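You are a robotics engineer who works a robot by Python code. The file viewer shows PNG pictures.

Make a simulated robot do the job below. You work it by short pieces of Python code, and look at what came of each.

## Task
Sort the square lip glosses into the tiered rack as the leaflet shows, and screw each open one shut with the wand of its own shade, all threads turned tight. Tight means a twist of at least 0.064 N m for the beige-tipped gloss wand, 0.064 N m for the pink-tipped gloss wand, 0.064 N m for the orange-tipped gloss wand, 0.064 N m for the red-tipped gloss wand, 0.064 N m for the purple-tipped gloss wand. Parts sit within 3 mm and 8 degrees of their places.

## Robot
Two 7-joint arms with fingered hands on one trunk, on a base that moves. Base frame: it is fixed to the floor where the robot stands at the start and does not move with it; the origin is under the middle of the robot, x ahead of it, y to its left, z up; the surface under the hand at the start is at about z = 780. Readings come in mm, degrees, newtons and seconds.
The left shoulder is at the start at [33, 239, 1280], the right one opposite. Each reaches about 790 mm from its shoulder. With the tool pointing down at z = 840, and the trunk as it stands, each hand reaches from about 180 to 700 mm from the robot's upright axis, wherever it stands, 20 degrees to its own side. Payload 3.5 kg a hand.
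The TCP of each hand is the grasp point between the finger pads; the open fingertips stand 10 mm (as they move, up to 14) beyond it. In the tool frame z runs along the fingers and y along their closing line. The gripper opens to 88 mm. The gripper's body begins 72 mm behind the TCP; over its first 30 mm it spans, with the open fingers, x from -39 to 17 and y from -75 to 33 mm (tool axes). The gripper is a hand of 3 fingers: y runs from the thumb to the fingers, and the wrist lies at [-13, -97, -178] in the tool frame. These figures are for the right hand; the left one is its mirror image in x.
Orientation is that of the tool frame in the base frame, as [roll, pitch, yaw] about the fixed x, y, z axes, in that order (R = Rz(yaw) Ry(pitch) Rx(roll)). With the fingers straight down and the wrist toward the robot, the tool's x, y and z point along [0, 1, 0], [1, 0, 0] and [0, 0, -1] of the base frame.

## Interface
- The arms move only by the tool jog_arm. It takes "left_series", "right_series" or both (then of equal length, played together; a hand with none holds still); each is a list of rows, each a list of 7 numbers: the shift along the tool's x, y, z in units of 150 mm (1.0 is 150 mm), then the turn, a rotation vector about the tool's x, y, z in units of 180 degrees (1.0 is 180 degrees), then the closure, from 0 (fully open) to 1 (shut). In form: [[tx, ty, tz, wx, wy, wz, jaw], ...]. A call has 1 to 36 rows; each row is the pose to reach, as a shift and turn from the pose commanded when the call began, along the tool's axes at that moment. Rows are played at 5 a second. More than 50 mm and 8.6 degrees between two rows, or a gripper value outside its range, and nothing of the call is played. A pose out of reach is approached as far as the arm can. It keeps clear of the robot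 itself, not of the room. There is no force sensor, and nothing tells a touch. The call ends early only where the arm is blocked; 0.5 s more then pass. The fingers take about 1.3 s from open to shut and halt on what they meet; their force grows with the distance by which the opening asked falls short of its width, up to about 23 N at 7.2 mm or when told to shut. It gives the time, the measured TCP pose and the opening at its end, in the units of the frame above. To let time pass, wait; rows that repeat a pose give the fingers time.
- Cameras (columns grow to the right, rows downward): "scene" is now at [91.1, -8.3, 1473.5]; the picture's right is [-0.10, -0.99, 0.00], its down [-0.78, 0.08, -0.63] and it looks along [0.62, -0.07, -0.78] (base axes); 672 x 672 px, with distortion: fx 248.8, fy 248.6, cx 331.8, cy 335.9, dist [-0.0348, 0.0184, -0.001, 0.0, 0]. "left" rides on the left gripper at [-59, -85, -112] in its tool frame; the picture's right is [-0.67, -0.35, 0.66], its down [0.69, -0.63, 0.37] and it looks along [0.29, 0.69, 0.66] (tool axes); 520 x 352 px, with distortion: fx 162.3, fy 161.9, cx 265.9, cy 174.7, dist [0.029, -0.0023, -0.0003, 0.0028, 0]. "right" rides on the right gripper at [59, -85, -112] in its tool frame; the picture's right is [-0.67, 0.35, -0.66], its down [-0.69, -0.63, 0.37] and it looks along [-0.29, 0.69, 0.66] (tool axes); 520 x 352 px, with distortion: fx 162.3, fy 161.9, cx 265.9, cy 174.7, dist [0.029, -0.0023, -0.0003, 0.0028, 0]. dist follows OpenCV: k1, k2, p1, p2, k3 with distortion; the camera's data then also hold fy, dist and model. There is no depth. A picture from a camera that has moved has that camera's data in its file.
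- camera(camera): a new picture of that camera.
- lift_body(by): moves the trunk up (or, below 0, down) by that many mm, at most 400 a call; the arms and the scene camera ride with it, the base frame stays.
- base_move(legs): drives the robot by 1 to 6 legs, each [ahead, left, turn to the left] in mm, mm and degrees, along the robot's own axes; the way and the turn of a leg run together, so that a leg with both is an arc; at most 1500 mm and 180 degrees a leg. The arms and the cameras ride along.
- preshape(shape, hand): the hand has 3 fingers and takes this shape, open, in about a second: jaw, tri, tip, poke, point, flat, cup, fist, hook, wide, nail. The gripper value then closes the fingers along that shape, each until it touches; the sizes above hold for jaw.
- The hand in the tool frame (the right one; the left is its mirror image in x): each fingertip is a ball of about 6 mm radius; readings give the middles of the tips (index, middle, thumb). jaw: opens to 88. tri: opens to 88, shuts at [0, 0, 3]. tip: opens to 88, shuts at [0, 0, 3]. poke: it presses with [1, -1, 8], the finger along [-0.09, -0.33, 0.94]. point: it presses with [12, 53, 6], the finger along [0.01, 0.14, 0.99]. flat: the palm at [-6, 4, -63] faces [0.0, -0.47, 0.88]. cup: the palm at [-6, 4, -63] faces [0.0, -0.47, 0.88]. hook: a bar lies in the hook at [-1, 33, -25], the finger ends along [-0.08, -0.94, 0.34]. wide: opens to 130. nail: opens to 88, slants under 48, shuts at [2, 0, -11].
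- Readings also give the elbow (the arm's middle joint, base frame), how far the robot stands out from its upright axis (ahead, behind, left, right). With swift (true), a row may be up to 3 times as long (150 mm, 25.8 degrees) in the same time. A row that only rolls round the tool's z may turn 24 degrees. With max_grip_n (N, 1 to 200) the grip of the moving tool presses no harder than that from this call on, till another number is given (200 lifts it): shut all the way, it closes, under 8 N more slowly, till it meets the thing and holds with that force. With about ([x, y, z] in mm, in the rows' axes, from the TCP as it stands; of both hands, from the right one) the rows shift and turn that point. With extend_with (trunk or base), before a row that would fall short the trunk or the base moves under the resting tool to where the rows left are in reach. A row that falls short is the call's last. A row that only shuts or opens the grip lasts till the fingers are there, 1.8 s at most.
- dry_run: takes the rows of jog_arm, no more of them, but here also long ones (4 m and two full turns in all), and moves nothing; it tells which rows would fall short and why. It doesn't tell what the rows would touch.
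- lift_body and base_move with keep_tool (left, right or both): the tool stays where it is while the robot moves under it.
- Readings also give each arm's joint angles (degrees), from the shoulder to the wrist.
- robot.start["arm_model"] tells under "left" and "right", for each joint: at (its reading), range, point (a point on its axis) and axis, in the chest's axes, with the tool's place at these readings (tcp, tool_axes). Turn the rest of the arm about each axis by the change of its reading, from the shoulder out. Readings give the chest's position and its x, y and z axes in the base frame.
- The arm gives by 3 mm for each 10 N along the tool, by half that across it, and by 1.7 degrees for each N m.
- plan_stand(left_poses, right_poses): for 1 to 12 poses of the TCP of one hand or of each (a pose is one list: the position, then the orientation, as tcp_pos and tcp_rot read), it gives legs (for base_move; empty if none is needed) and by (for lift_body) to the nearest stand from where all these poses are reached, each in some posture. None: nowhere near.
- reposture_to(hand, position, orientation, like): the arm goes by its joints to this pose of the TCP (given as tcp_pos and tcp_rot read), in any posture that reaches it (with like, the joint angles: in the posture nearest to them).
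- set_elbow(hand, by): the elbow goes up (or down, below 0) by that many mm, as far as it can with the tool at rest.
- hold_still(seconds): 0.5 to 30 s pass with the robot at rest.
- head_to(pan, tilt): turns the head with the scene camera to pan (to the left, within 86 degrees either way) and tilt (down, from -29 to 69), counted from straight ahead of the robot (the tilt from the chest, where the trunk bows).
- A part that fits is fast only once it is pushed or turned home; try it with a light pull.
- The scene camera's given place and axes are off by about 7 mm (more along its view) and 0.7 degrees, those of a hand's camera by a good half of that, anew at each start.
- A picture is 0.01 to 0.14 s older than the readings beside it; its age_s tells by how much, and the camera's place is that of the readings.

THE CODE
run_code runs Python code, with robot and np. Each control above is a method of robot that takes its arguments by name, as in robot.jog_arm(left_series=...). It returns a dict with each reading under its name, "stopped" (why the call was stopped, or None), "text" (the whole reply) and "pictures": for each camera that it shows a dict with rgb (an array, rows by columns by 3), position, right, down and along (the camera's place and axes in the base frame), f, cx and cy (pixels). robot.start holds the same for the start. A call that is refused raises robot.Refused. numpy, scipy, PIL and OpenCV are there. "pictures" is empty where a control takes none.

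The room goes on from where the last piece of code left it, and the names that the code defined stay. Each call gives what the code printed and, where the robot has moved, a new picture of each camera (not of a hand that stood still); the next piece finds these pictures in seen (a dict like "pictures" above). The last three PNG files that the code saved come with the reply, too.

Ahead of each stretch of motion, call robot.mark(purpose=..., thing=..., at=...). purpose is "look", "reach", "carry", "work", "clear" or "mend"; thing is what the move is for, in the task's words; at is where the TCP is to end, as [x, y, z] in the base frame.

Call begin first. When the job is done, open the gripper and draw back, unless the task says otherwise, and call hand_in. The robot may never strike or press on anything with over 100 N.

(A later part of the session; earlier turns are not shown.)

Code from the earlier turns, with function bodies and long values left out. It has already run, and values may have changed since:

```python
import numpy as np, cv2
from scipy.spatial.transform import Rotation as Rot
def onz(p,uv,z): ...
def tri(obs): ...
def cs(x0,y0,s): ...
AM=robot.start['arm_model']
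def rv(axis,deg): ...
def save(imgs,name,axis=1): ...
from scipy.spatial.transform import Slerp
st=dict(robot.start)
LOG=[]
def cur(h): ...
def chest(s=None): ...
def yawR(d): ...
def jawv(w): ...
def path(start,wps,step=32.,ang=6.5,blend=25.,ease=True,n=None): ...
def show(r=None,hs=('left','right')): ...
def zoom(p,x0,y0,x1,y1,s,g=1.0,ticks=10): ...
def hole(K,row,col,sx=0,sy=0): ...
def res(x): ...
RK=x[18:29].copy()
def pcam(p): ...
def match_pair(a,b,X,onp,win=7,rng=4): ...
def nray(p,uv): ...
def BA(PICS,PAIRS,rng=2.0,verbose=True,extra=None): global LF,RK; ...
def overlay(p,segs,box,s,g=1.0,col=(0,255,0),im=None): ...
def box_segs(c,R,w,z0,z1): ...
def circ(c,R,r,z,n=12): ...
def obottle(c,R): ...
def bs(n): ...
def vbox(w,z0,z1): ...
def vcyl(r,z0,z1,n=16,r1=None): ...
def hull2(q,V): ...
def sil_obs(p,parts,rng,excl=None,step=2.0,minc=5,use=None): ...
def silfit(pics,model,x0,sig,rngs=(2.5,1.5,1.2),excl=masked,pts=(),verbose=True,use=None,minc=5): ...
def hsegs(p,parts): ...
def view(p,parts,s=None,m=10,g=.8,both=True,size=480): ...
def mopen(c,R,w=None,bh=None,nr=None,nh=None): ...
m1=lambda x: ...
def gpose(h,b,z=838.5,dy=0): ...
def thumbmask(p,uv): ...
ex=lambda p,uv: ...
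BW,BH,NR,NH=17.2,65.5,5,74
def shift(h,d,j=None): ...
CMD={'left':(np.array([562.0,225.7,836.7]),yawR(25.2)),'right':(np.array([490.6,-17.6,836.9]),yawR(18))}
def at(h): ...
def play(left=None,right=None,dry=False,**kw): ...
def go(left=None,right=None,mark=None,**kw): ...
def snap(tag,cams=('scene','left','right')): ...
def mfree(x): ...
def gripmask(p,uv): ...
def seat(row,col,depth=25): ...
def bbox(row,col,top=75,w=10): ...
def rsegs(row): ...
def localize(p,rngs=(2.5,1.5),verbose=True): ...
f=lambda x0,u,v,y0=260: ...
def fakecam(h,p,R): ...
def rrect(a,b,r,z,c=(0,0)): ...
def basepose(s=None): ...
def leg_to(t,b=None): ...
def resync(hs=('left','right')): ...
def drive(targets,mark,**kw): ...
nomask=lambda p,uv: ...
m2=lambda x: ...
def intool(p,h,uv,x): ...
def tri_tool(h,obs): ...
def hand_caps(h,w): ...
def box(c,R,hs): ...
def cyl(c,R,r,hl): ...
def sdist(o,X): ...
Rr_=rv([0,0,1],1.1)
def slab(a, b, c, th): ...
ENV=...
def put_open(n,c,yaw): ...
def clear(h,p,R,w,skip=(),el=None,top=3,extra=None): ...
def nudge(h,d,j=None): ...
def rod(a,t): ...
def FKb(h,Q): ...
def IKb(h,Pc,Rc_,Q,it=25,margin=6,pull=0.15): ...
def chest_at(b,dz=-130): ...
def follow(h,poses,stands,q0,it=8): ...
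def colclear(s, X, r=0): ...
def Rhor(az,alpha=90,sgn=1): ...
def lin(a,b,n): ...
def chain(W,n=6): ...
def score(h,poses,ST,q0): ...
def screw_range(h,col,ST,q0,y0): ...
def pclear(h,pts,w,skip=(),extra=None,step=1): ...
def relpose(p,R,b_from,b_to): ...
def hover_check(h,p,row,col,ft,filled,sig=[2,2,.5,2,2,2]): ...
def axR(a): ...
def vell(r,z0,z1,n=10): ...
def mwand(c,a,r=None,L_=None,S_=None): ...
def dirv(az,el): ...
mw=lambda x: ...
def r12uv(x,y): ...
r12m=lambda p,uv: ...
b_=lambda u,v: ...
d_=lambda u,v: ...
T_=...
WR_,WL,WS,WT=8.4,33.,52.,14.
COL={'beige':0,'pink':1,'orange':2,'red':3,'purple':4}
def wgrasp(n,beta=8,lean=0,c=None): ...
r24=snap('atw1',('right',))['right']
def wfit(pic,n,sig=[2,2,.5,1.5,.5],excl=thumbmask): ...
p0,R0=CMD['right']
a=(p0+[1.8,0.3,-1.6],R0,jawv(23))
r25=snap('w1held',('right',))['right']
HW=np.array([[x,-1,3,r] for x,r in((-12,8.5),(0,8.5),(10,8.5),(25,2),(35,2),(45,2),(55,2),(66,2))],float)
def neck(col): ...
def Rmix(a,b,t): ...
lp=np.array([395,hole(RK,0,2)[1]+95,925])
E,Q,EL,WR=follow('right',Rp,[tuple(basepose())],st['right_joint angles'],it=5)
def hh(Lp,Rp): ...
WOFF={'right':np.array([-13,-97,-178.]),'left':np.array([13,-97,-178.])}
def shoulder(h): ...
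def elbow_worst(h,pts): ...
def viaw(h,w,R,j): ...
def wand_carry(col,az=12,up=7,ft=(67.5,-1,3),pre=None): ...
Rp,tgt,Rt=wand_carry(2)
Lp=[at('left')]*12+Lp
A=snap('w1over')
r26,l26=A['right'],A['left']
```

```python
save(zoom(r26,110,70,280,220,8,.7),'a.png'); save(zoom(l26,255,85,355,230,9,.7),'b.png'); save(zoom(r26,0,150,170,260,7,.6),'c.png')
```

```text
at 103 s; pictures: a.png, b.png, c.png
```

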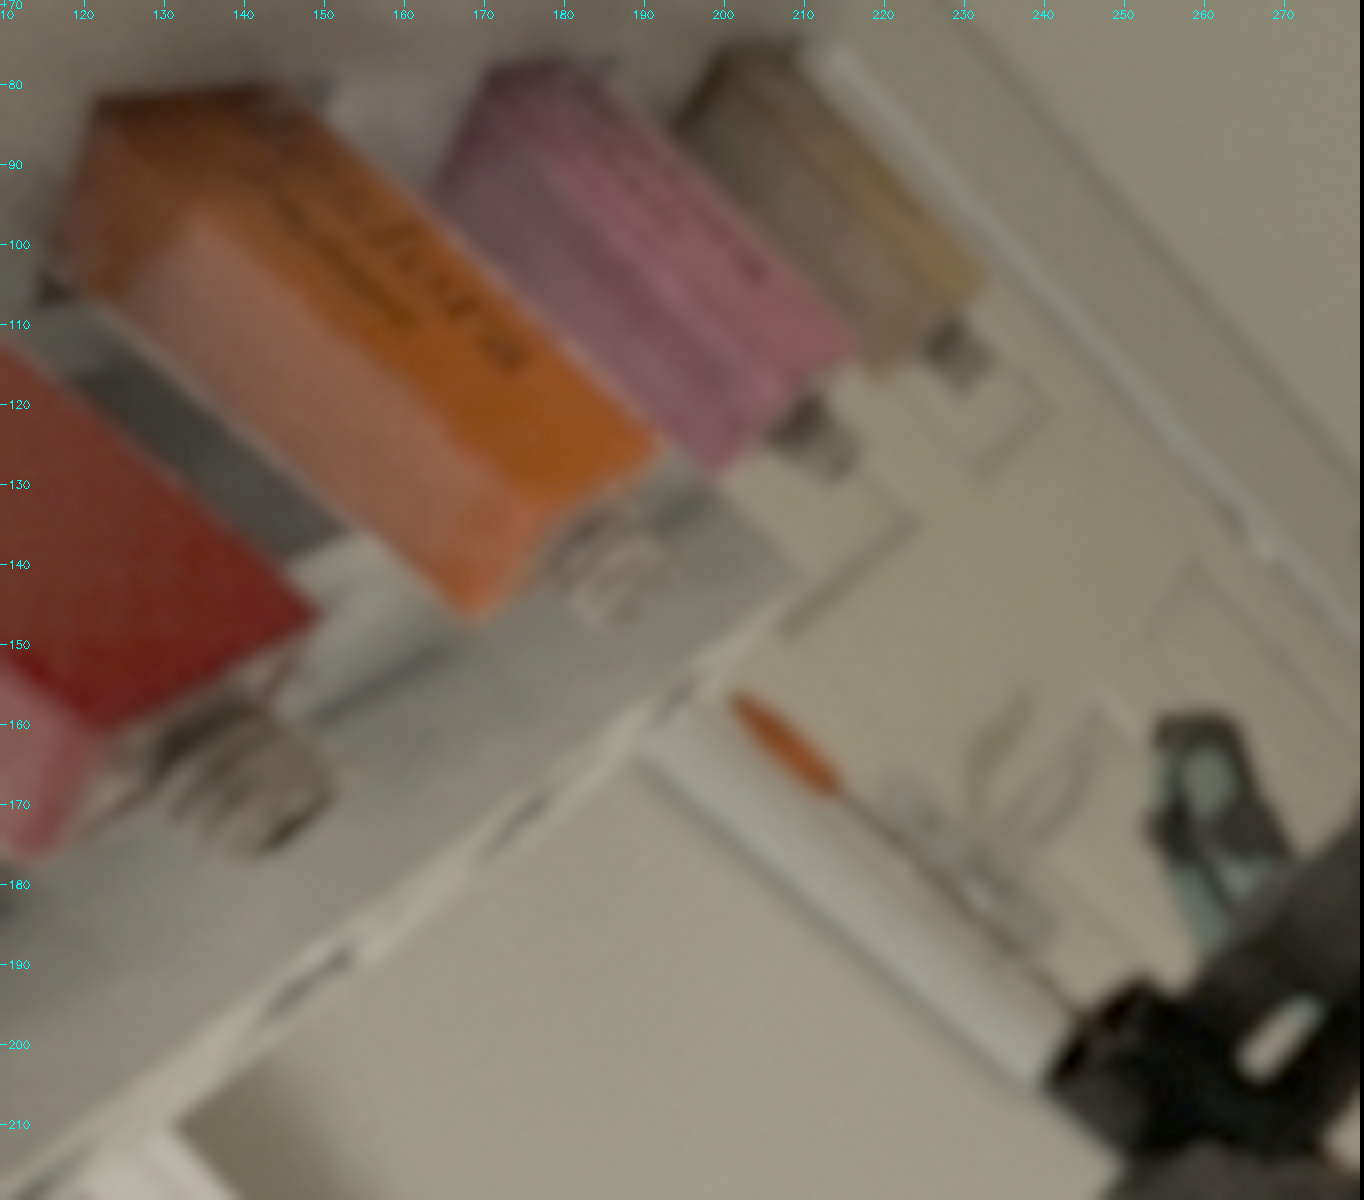

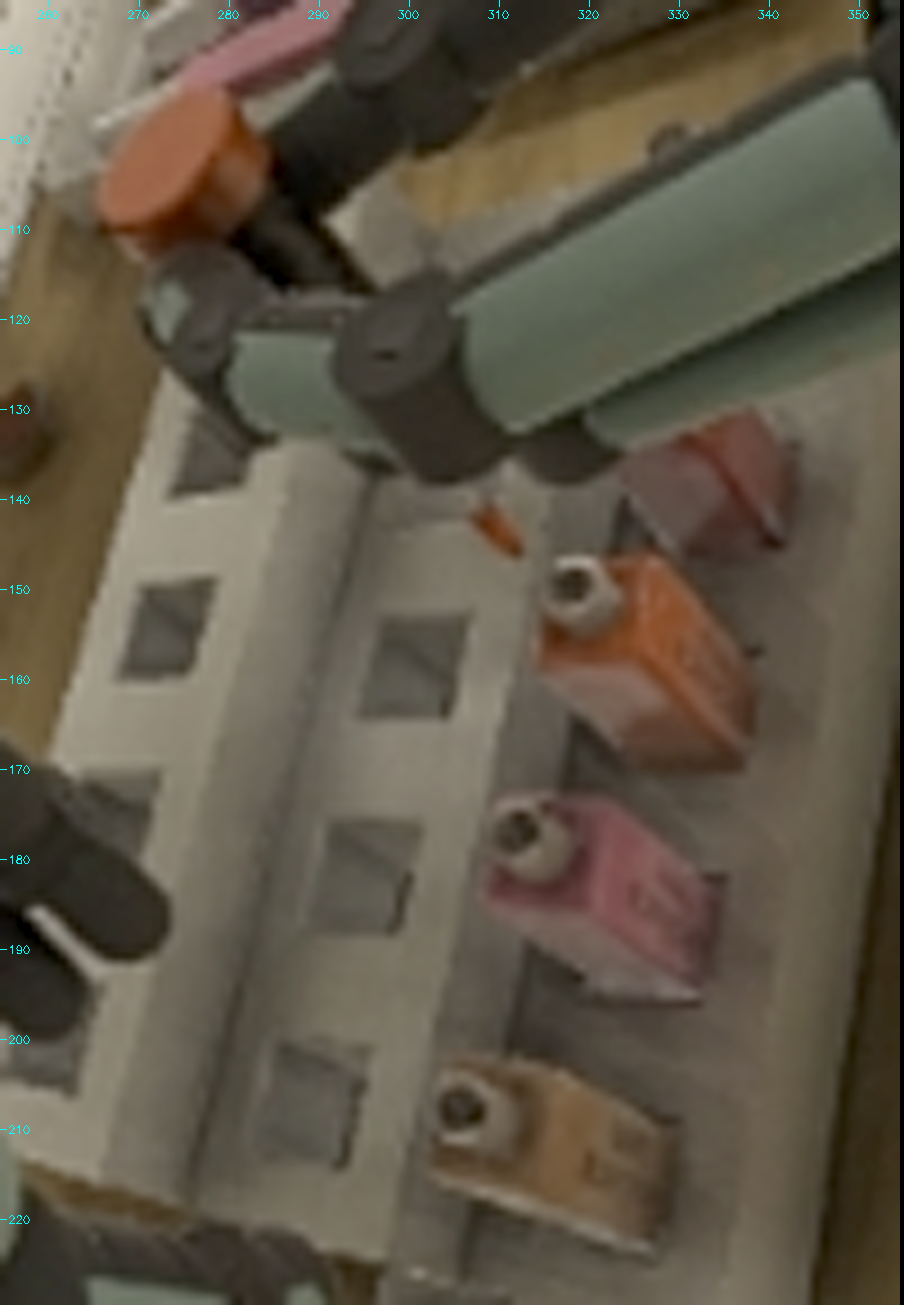

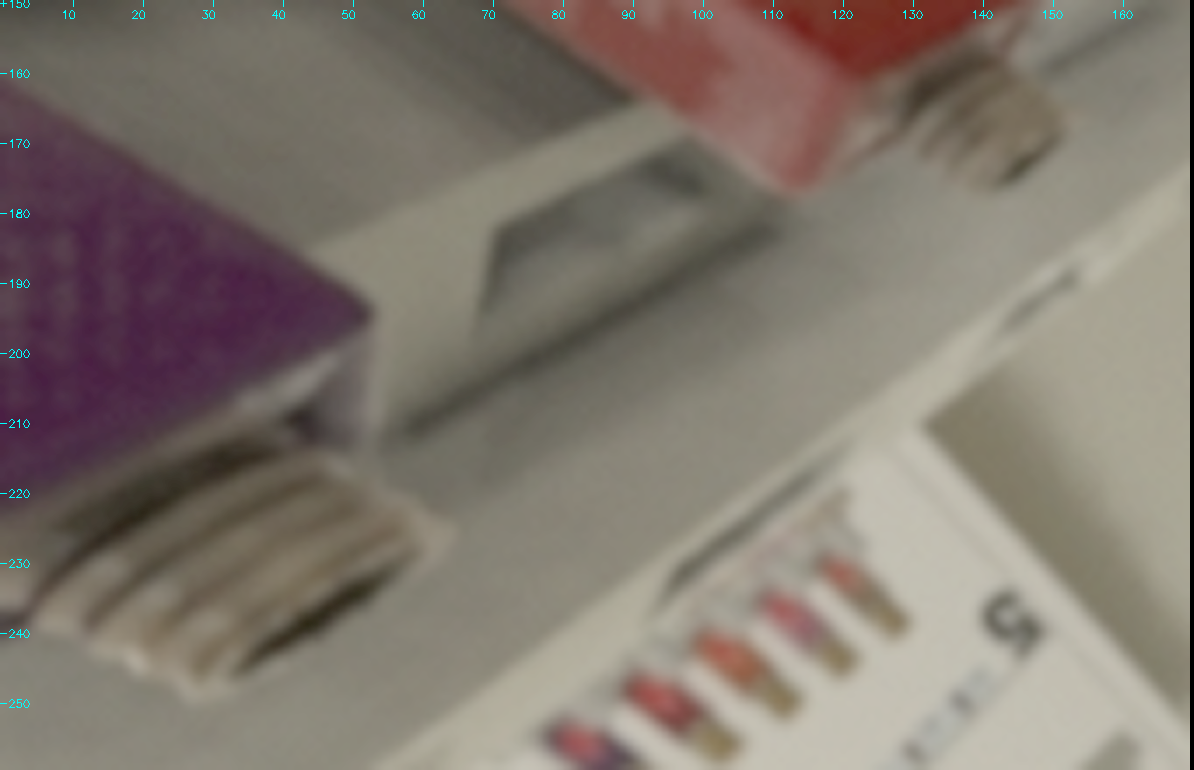

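```python
for p in(l26,r26): p['boxes']=[bbox(0,c) for c in range(5)]
localize(l26)
a_=cs(110,70,8);b_=cs(255,85,9); qr,ql=pcam(r26),pcam(l26)
tip,e1=tri([(qr,a_(730,692)),(ql,b_(522,556))]); nk,e2=tri([(qr,a_(648,598)),(ql,b_(572,582))]); print('tip',tip,e1,'neck',nk,e2,'model',neck(2),'diff',tip-nk)
print('pink',*tri([(qr,a_(848,462)),(ql,b_(518,825))]),neck(1),'beige',*tri([(qr,a_(975,378)),(ql,b_(463,1107))]),neck(0))
p,R=cur('right'); print('tip in tool',R.T@(tip-p)); top=onz(ql,[b_(165,160)],tip[2]+85)[0]; print('cap top',top,R.T@(top-p))
ax=(top-tip)/np.linalg.norm(top-tip); M=mwand(tip+ax*WS,ax); save([view(r26,M+mopen(nk-[0,0,NH],Rr_),size=700,both=False),view(l26,M+mopen(nk-[0,0,NH],Rr_),size=700,both=False)],'a.png')
```

```text
loc left [ 0.34 -0.3   0.24  0.04  0.04 -0.  ] 58 0.74
tip [404.65 129.21 870.5 ] [array([ 0. , -0.1]), array([-0.1, -0.1])] neck [402.   128.21 859.79] [array([-0. ,  0.1]), array([0., 0.])] model [401.29 128.56 862.93] diff [ 2.65  1.   10.72]
pink [400.88 167.47 859.79] [array([-0.1,  0.6]), array([0.4, 0.3])] [400.52 168.57 862.93] beige [400.52 208.09 859.07] [array([ 0. , -0.1]), array([-0.1, -0.1])] [399.75 208.59 862.93]
tip in tool [67.47  1.36  6.62]
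cap top [404.21 127.49 955.5 ] [-17.52  -0.16   5.54]
at 103 s; pictures: a.png
```

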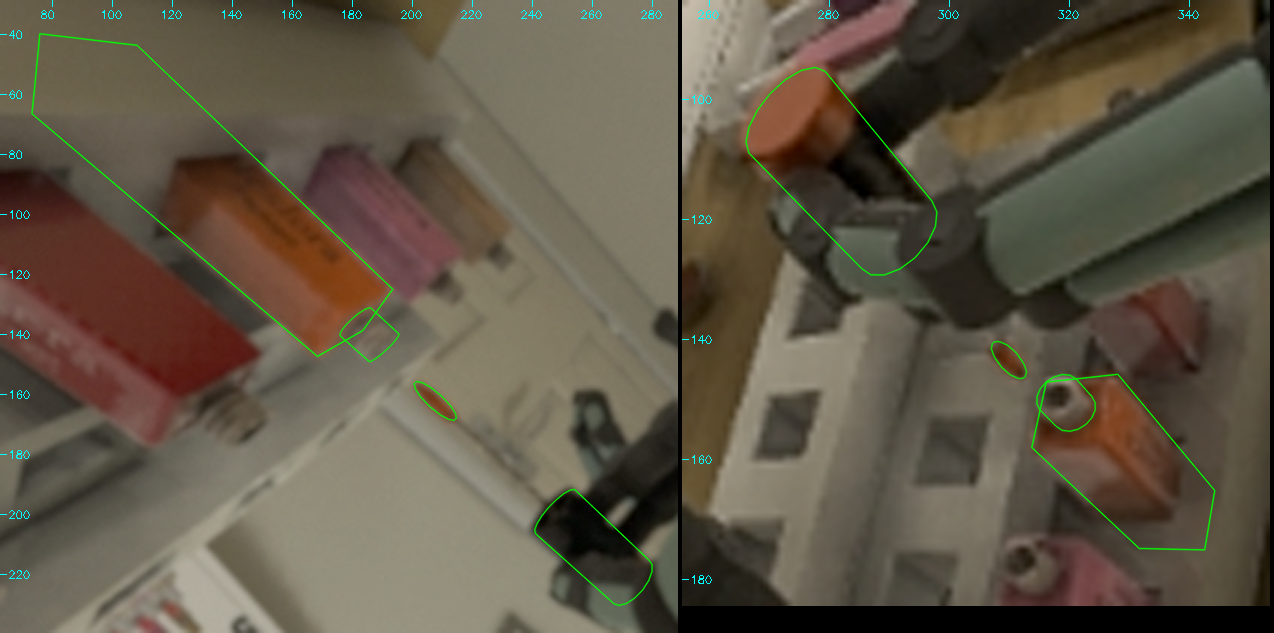

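```python
def seat(row,col,depth=28): h=hole(RK,row,col); return np.r_[h[:2],h[2]-depth]
for n,c in COL.items(): put_open('o_'+n,seat(0,c),1.1)
p0,R0=CMD['right']; dd=np.array([-2.5,-0.9,0])
go(right=[(p0+dd+[0,0,-z],R0,1) for z in(1.5,4,8,13,19,24,26)],mark=('carry','orange-tipped gloss wand',p0+dd-[0,0,63])); A=snap('w1in',('right','left')); r27,l27=A['right'],A['left']; print(st['right_fingertips'])
save([zoom(r27,130,90,280,230,5,.7),zoom(l27,265,95,345,175,8,.7)],'a.png')
```

```text
right [396.9 125.8 912.6] err [ 1.25 -2.22  1.17] [ 0.2  0.  -0.1] w 12.8 t 104.9
[[3.5, 11.9, 2.5], [-9.7, 11.9, 2.1], [0.4, -13.6, 2.4]]
at 105 s; pictures: scene, right, a.png
```

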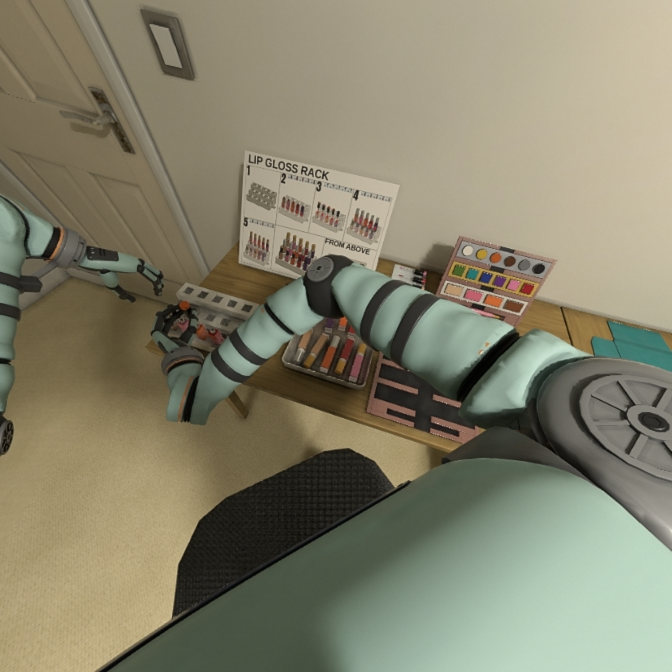

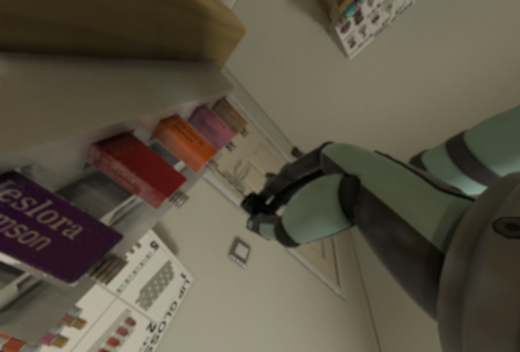

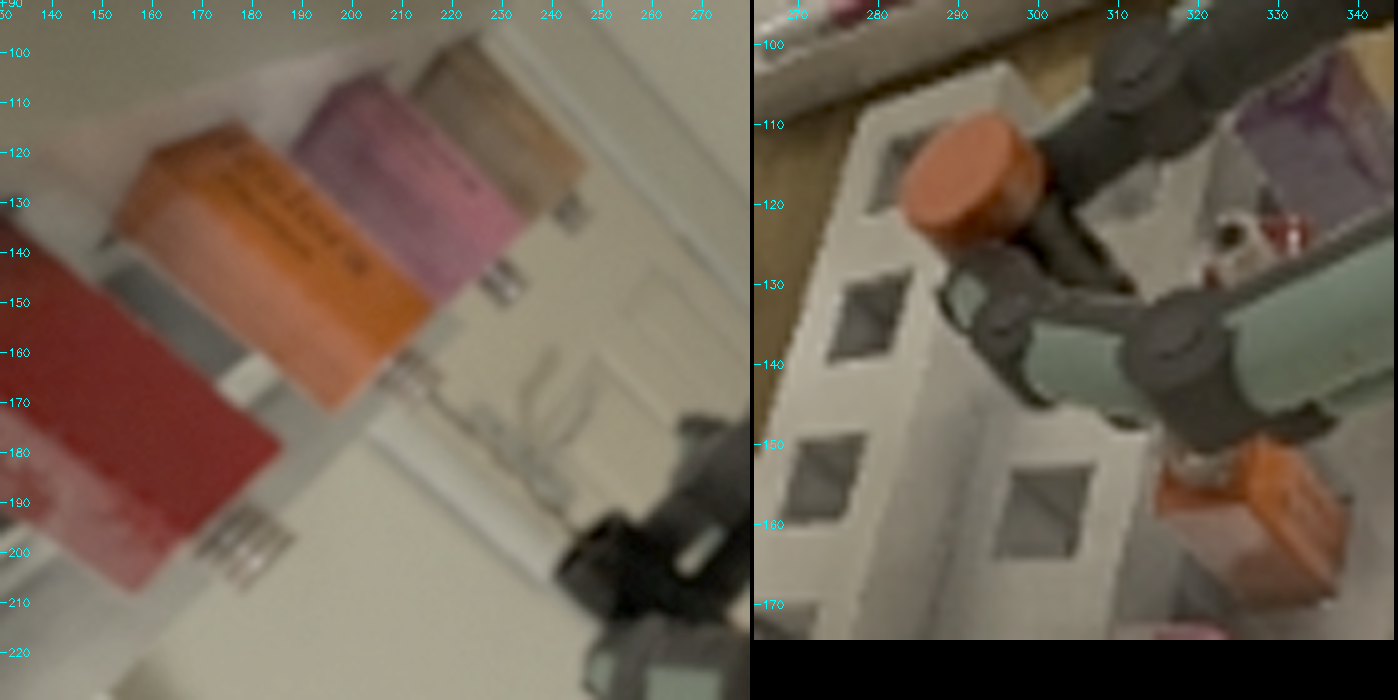

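```python
p0,R0=CMD['right']
go(right=[(p0+[-.3,0.3,-z],R0,1) for z in(5,14,23,31,35.5,37.5)],mark=('carry','orange-tipped gloss wand')); A=snap('w1down',('right','left')); r28,l28=A['right'],A['left']; print(st['right_fingertips'])
save([zoom(r28,180,130,310,260,6,.6),zoom(l28,280,110,360,190,9,.7)],'a.png')
```

```text
right [395.9 127.9 874.2] err [ 0.55 -0.42  0.27] [ 0.2  0.  -0.1] w 12.6 t 106.4
[[3.5, 11.9, 2.5], [-8.6, 12.0, 3.5], [0.4, -13.6, 2.4]]
at 106 s; pictures: scene, right, a.png
```

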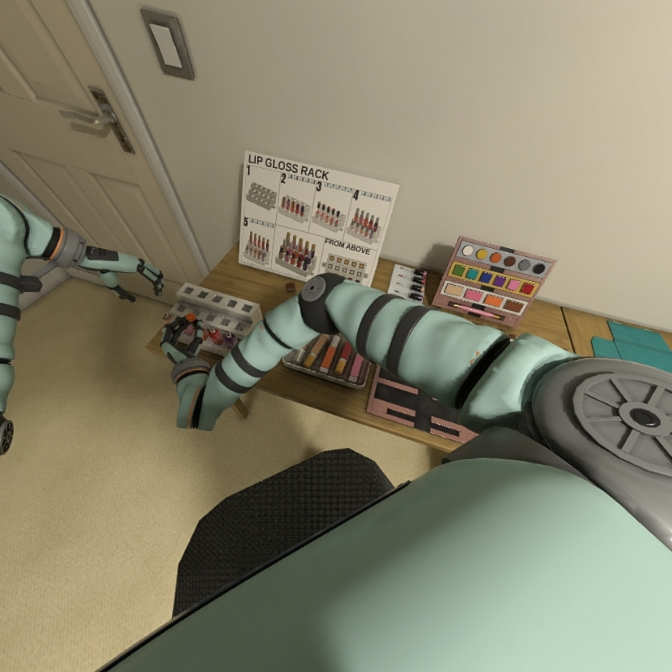

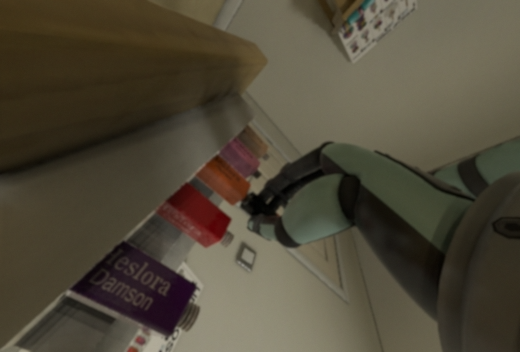

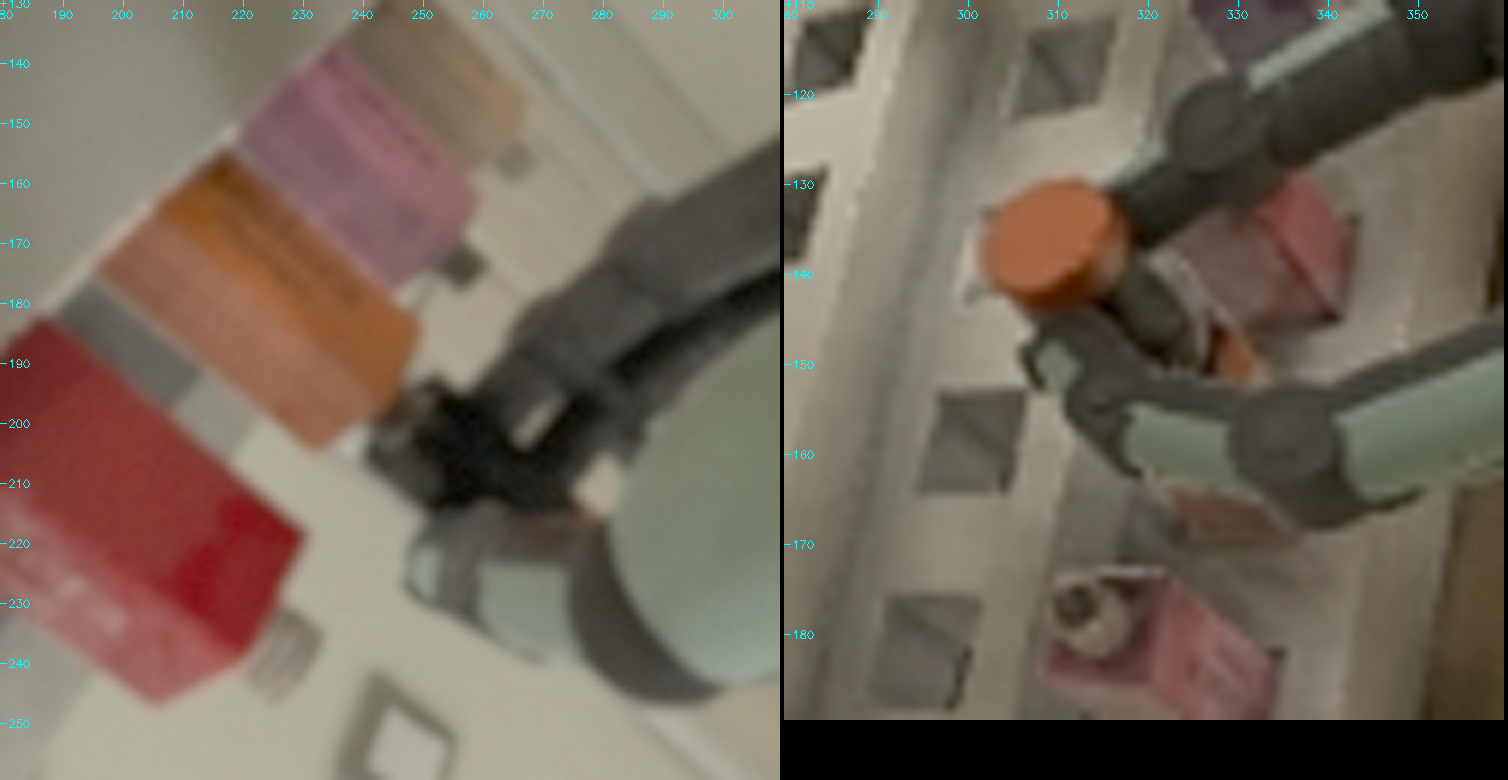

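```python
def put_cap(n,top=891): c=seat(0,COL[n]); ENV['c_'+n]=cyl([c[0],c[1],top-16.5],np.eye(3),8.7,16.5)
put_cap('orange')
p0,R0=CMD['right']
go(right=[(p0,R0,jawv(26))],mark=('clear','orange-tipped gloss wand'))
Rp=path(at('right'),[(p0+R0@np.array([-3,0,-68]),R0,jawv(28))],step=25)
SOFF=np.array([1.5,0,0])
def spose(c,yaw,z,j): R=yawR(yaw); return (np.r_[c[:2],z]-R@SOFF,R,j)
c=np.array([402.0,128.2]); Y0=120
Lp=path(at('left'),[spose(c+[0,40],20,935,jawv(32)),spose(c,Y0-15,918,jawv(28)),spose(c,Y0,905,jawv(28))],ang=7.5,step=30,blend=10)
print(len(Lp),pclear('left',Lp,30),hh(Lp,Rp),play(Lp,Rp,dry=True))
T=[spose(c,y,886,1) for y in range(Y0,-100,-15)]; print(play(left=Lp+T,dry=True))
```

```text
right [396.  126.5 874.7] err [ 0.65 -1.82  0.77] [ 0.12  0.27 -0.1 ] w 23.5 t 107.6
28 (27, (10.2, 'c_orange', 'idx0')) (48, 27) True
dry 43 left hand would fall short: row 19, 20, 21, 22, 23, 24, 25, 26 (row 19: the arm would meet the other arm; short by 8.0 mm and 16.0 degrees; another posture of the arm reaches the last pose; with extend_with the robot looks for a place from which the rows are in reach)
left fingertips at the last pose, as now bent (base frame): [[397.0, 103.0, 883.0], [411.0, 102.0, 883.0], [402.0, 150.0, 883.0]]
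False
at 108 s; pictures: scene, right
```

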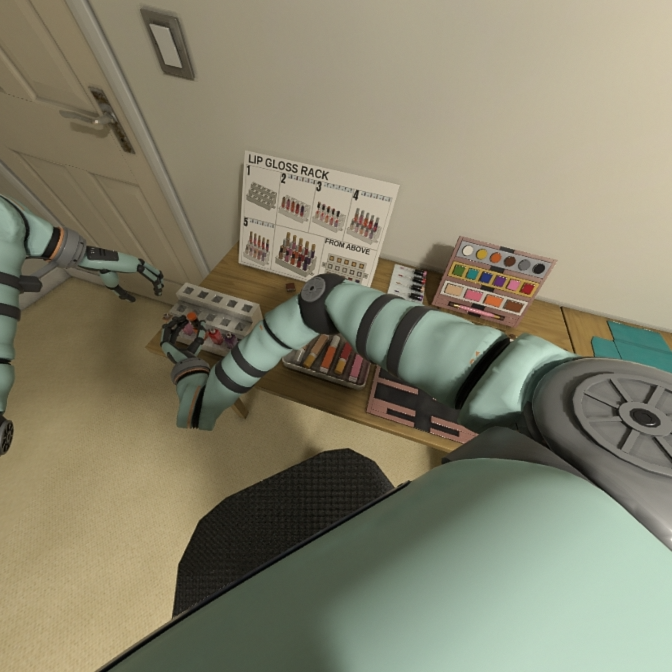

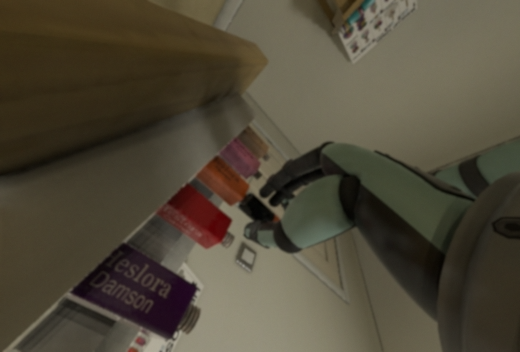

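```python
print(play(Lp+T,Rp,dry=True))
go(Lp,Rp,mark=('reach','orange-tipped gloss wand',np.r_[c,886])); show(); A=snap('w1pre',('right','left')); r29,l29=A['right'],A['left']
save([zoom(r29,200,120,300,220,8,.6),zoom(l29,230,160,330,260,8,.7)],'a.png')
```

```text
True
left [406.3 126.7 906.3] err [ 3.   -2.25  1.3 ] [0.12 0.19 0.2 ] w 27.3 t 115.1
right [329.8 112.8 878. ] err [ 0.96 -1.38  1.07] [ 0.12  0.27 -0.1 ] w 25.5 t 115.1
left [406.3, 126.7, 906.3] [179.8, -0.1, -149.8] w 27.3 q [119.1, 16.8, -124.0, 71.4, 136.7, -97.6, 173.6] el [201.7, 66.7, 1243.5]
right [329.8, 112.8, 878.0] [143.5, 89.7, 155.4] w 25.5 q [78.5, -2.5, -101.0, 79.8, 24.9, -123.6, 67.0] el [379.6, -170.8, 1019.6]
t 115.1 chest [66.8, -289.6, 1143.3] base [54.6, -303.2, 43.2] stopped None
at 115 s; pictures: scene, right, left, a.png
```

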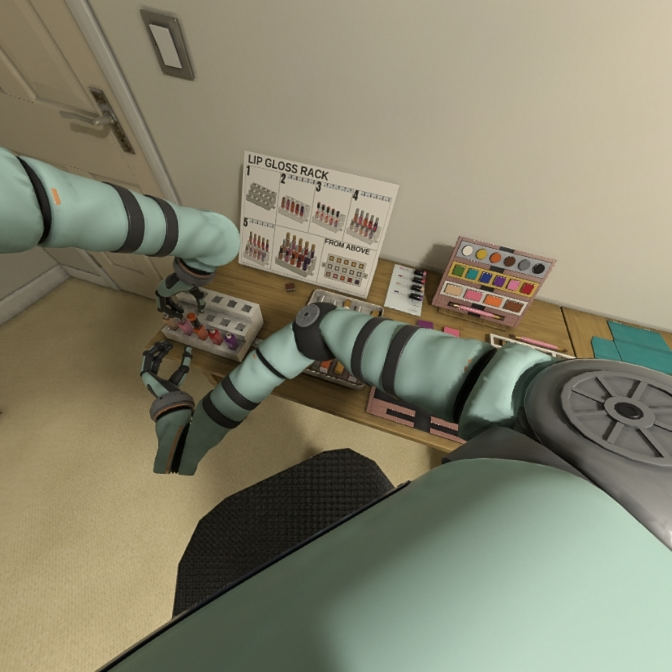

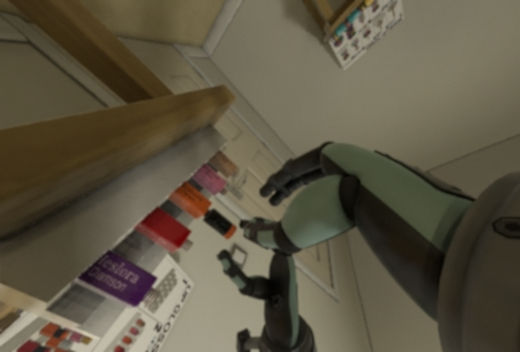

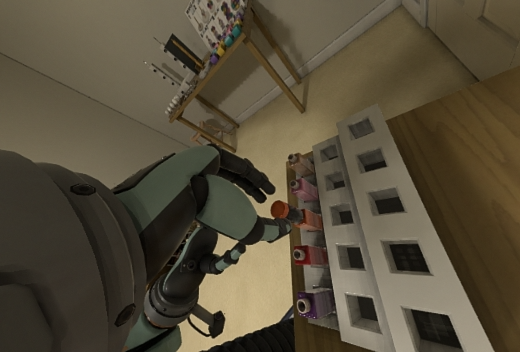

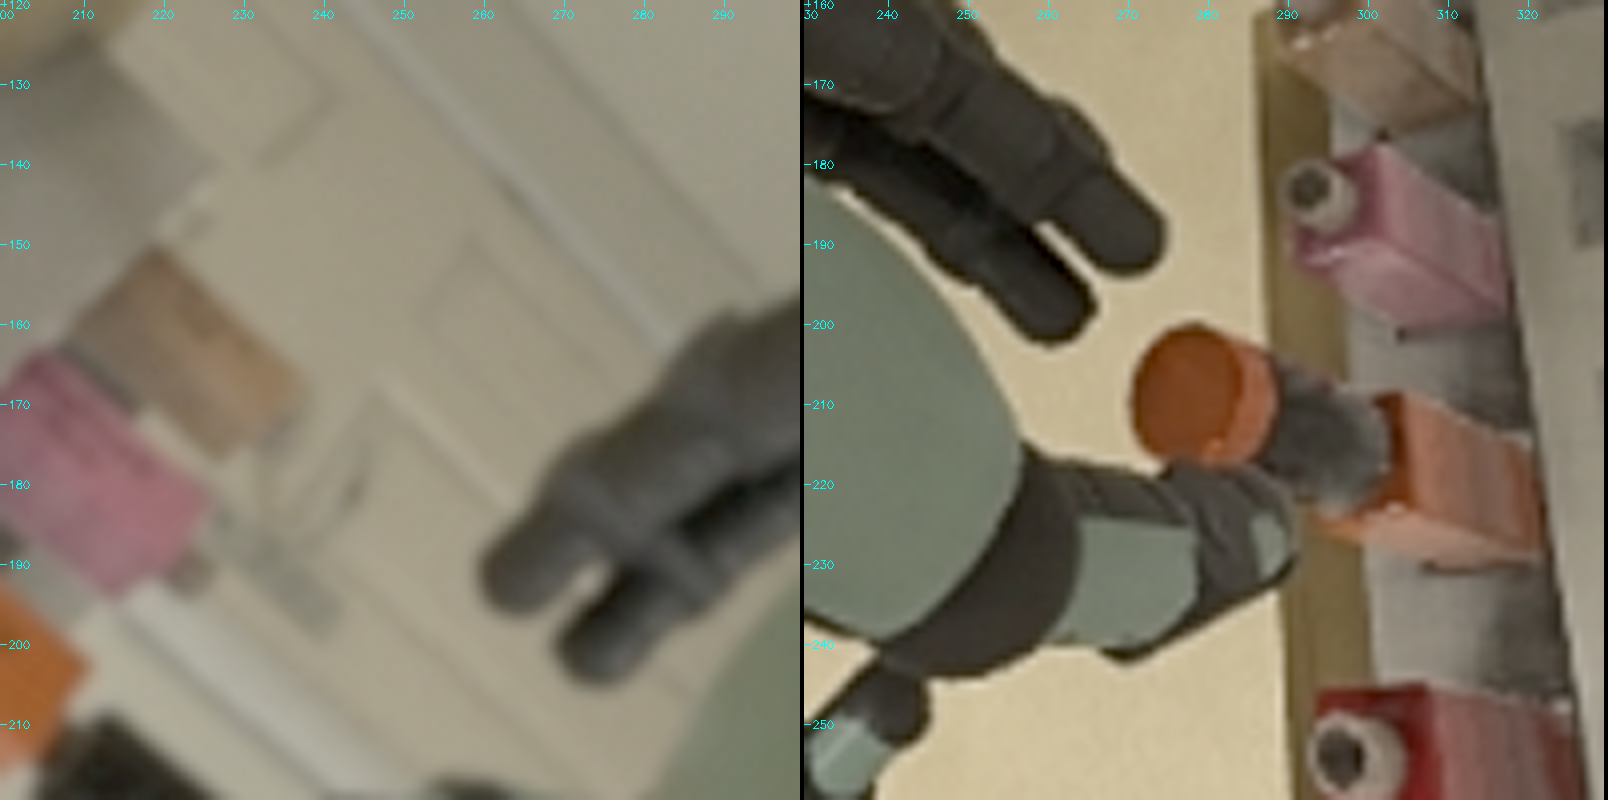

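```python
def cbox(col): s=seat(0,col); return (s+[0,0,52],Rr_,np.array([10,10,52.]))
l29['boxes']=[cbox(c) for c in range(5)]; localize(l29); l29['boxes']=[]
def mclosed(x):
    # x: body x,y,z, yaw, cap x,y, gap
    b=np.array(x[:3]); return [b+vbox(BW,26,BH)@rv([0,0,1],x[3]).T, np.array([x[4],x[5],x[2]+BH+x[6]])+vcyl(8.2,0,26), np.array([x[4],x[5],x[2]+BH+x[6]])+vcyl(8.7,26,33)]
def exl(p,uv):
    return thumbmask(p,uv)
s0=seat(0,2); x=silfit([l29,r29],mclosed,[s0[0],s0[1],s0[2],1,s0[0],s0[1],6],[1,1,1,3,2,2,3],excl=exl,rngs=(3,2,1.5)); print('cap top z',x[2]+BH+x[6]+33)
save([view(r29,mclosed(x),size=650),view(l29,mclosed(x),size=650)],'a.png')
```

```text
loc left [-0.73 -0.18 -1.14  0.04  0.    0.03] 170 0.82
[403.22 128.06 787.09   0.53 401.81 127.15   5.66] sd [0.29 0.16 0.2  1.93 0.35 0.25 0.38] n [32, 73] rms 0.97
cap top z 891.2493164353368
at 115 s; pictures: a.png
```

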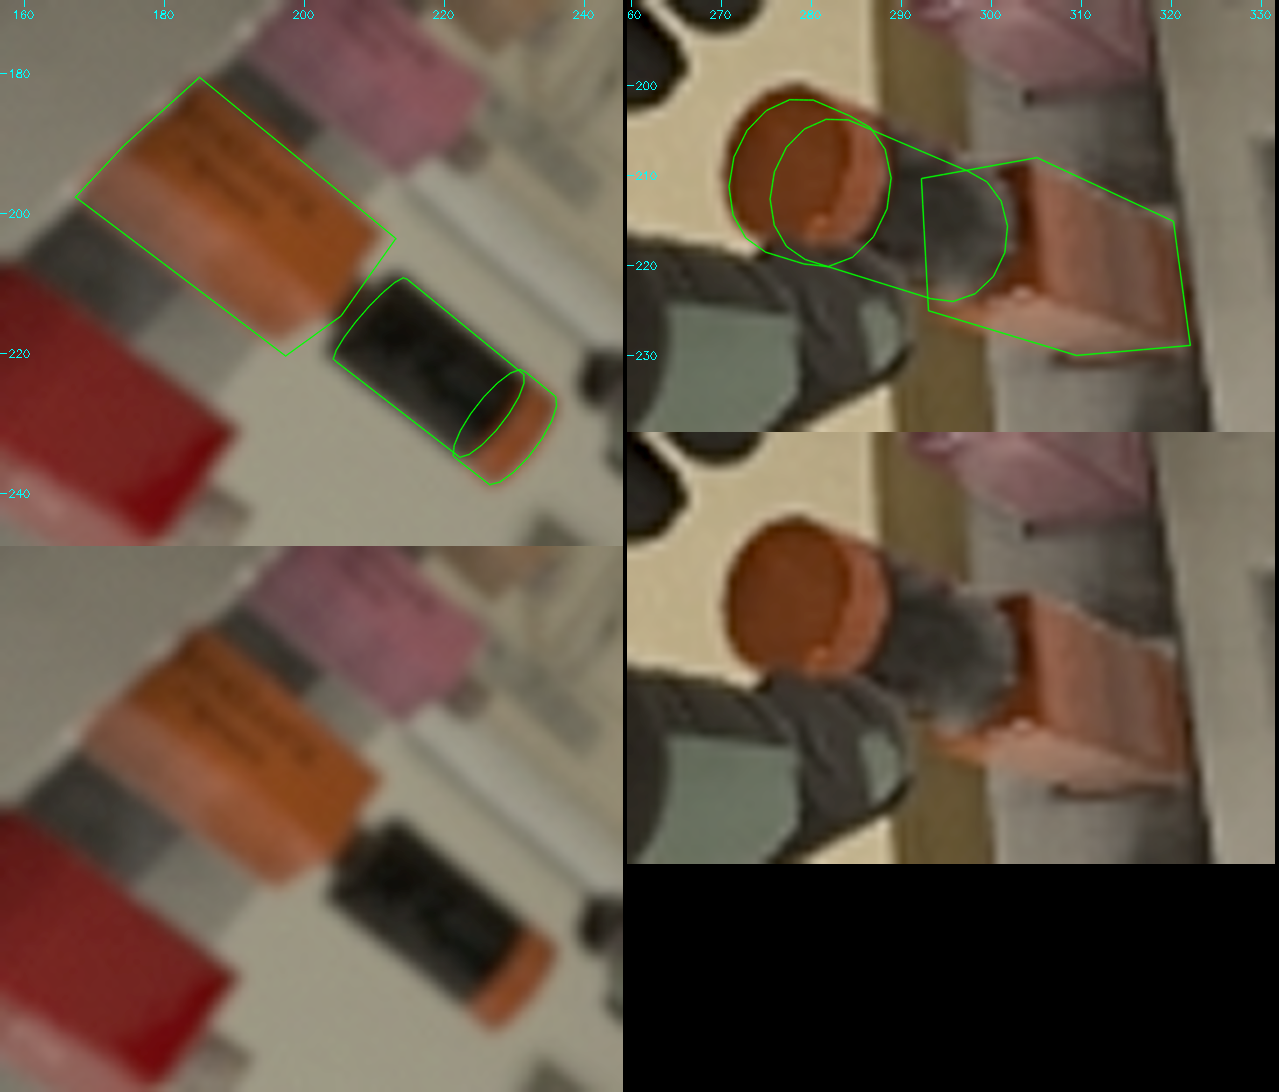

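```python
def trim(h,k=0.6):
    p,R=cur(h); P0,R0=CMD[h]; CMD[h]=(P0+k*(p-P0),Rot.from_rotvec(0.5*k*Rot.from_matrix(R@R0.T).as_rotvec()).as_matrix()@R0)
CMD['left']=(CMD['left'][0]+[1.8,-2.8,0.7],CMD['left'][1]); trim('right',.7)
def curyaw(h='left'): R=CMD[h][1]; return float(np.degrees(np.arctan2(R[1,1],R[0,1])))
def turn_rows(c,y0,y1,z0,z1,j,step=14,lift=0):
    n=int(np.ceil(abs(y1-y0)/step*1.15+.5)); u=np.arange(1,n+1)/n; a=0.13; u=np.where(u<a,u*u/(2*a),np.where(u>1-a,(1-a)-(1-u)**2/(2*a),u-a/2))/(1-a)
    return [spose(c,y0+(y1-y0)*t,z0+(z1-z0)*t+lift*min(1,4*t,4*(1-t)),j) for t in u]
c=np.array([401.9,127.9]); zg=891.2-6.5+3
Lp=[spose(c,y,z,jawv(27)) for y,z in((118,902),(114,895),(111,890),(110,zg))]+[spose(c,110,zg,1)]
go(left=Lp,mark=('reach','orange-tipped gloss wand'),max_grip_n=12); print(st['left_fingertips']); snap('w1grip',('right',))
Lp=turn_rows(c,110,-80,zg-.7,zg-2,1)
try: go(left=Lp,mark=('work','orange-tipped gloss wand: screw it shut'))
except robot.Refused as e: print('refused',e)
```

```text
left [404.8 130.9 885.9] err [ 1.49  2.49 -1.8 ] [ 0.1  -0.28 -0.1 ] w 11.5 t 117.4
[[-5.1, 11.2, 3.2], [8.8, 11.6, 2.7], [0.1, -11.9, 1.9]]
dry 17 left hand would fall short: row 16, 17 (row 16: joint 5, 7 at its end (1 is at the shoulder); short by 1.0 mm and 144.0 degrees; another posture of the arm reaches the last pose; with extend_with the robot looks for a place from which the rows are in reach)
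left fingertips at the last pose, as now bent (base frame): [[397.0, 116.0, 882.0], [411.0, 118.0, 882.0], [398.0, 140.0, 883.0]]
Traceback (most recent call last):
  File "code68", line 13, in <module>
    try: go(left=Lp,mark=('work','orange-tipped gloss wand: screw it shut'))
         ~~^^^^^^^^^^^^^^^^^^^^^^^^^^^^^^^^^^^^^^^^^^^^^^^^^^^^^^^^^^^^^^^^^
  File "code18", line 22, in go
    assert play(left,right,dry=True),'dry run failed'
           ~~~~^^^^^^^^^^^^^^^^^^^^^
AssertionError: dry run failed
at 117 s; pictures: scene, left
```

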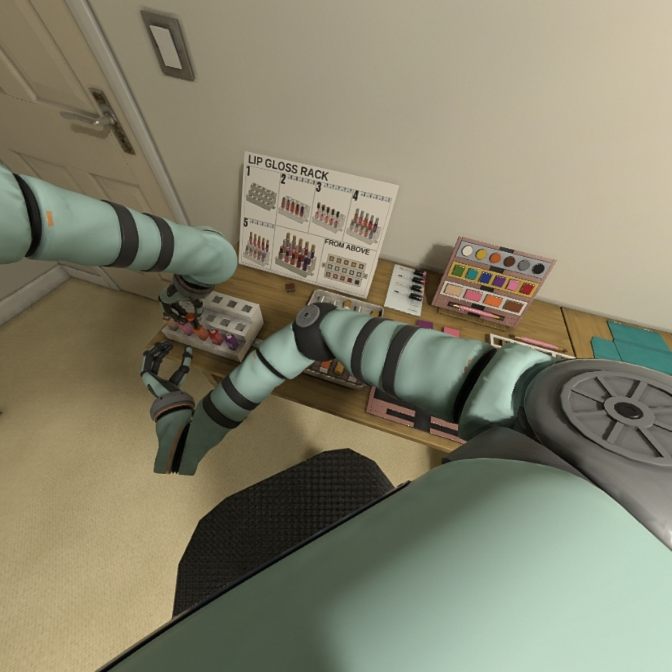

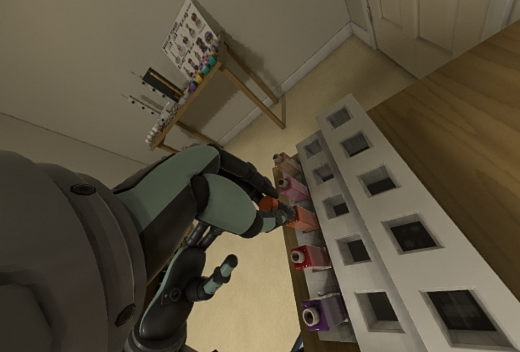

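```python
def torows(base,pts):
    p0,R0=base[:2]; out=[]; prev=np.zeros(3)
    for p,R,j in pts:
        v=Rot.from_matrix(R0.T@R).as_rotvec(); n=np.linalg.norm(v)
        if n>1e-6:
            alt=v*(1-2*np.pi/n)
            if np.linalg.norm(alt-prev)<np.linalg.norm(v-prev): v=alt
        prev=v; out.append([float(x) for x in list(R0.T@(np.array(p)-p0)/150)+list(v/np.pi)+[j]])
    return out
CMD['left']=(CMD['left'][0]+[0.3,1.8,-1.0],CMD['left'][1])
Lp=turn_rows(c,110,-80,zg-1.5,zg-2.5,1)
try: go(left=Lp,mark=('work','orange-tipped gloss wand: screw it shut'))
except robot.Refused as e: print('refused',e)
```

```text
left [398.7 126.7 885.4] err [-1.72 -0.94  0.2 ] [-0.08 -0.12 -0.1 ] w 8.8 t 121.3
at 121 s; pictures: scene, left
```

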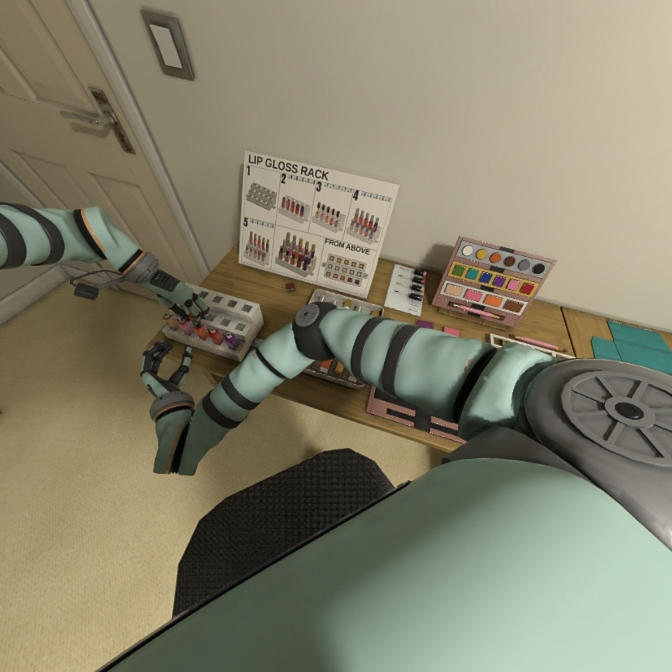

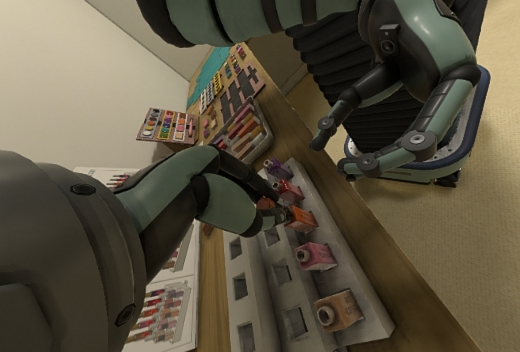

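```python
print(st['left_fingertips'],st['left_joint angles']); A=snap('w1s1',('right','left')); rg=[p for p in LOG if p['tag']=='w1grip'][0]
bx=(160,175,260,265); save([zoom(p,*bx,6,.7) for p in(r29,rg,A['right'])],'a.png'); save(zoom(A['left'],230,160,340,280,7,.6),'b.png')
```

```text
[[-4.4, 8.7, 2.7], [10.1, 11.4, 3.4], [0.2, -10.1, 1.8]] [107.3, 31.0, -126.6, 57.2, -27.5, 78.7, 44.7]
at 121 s; pictures: a.png, b.png
```

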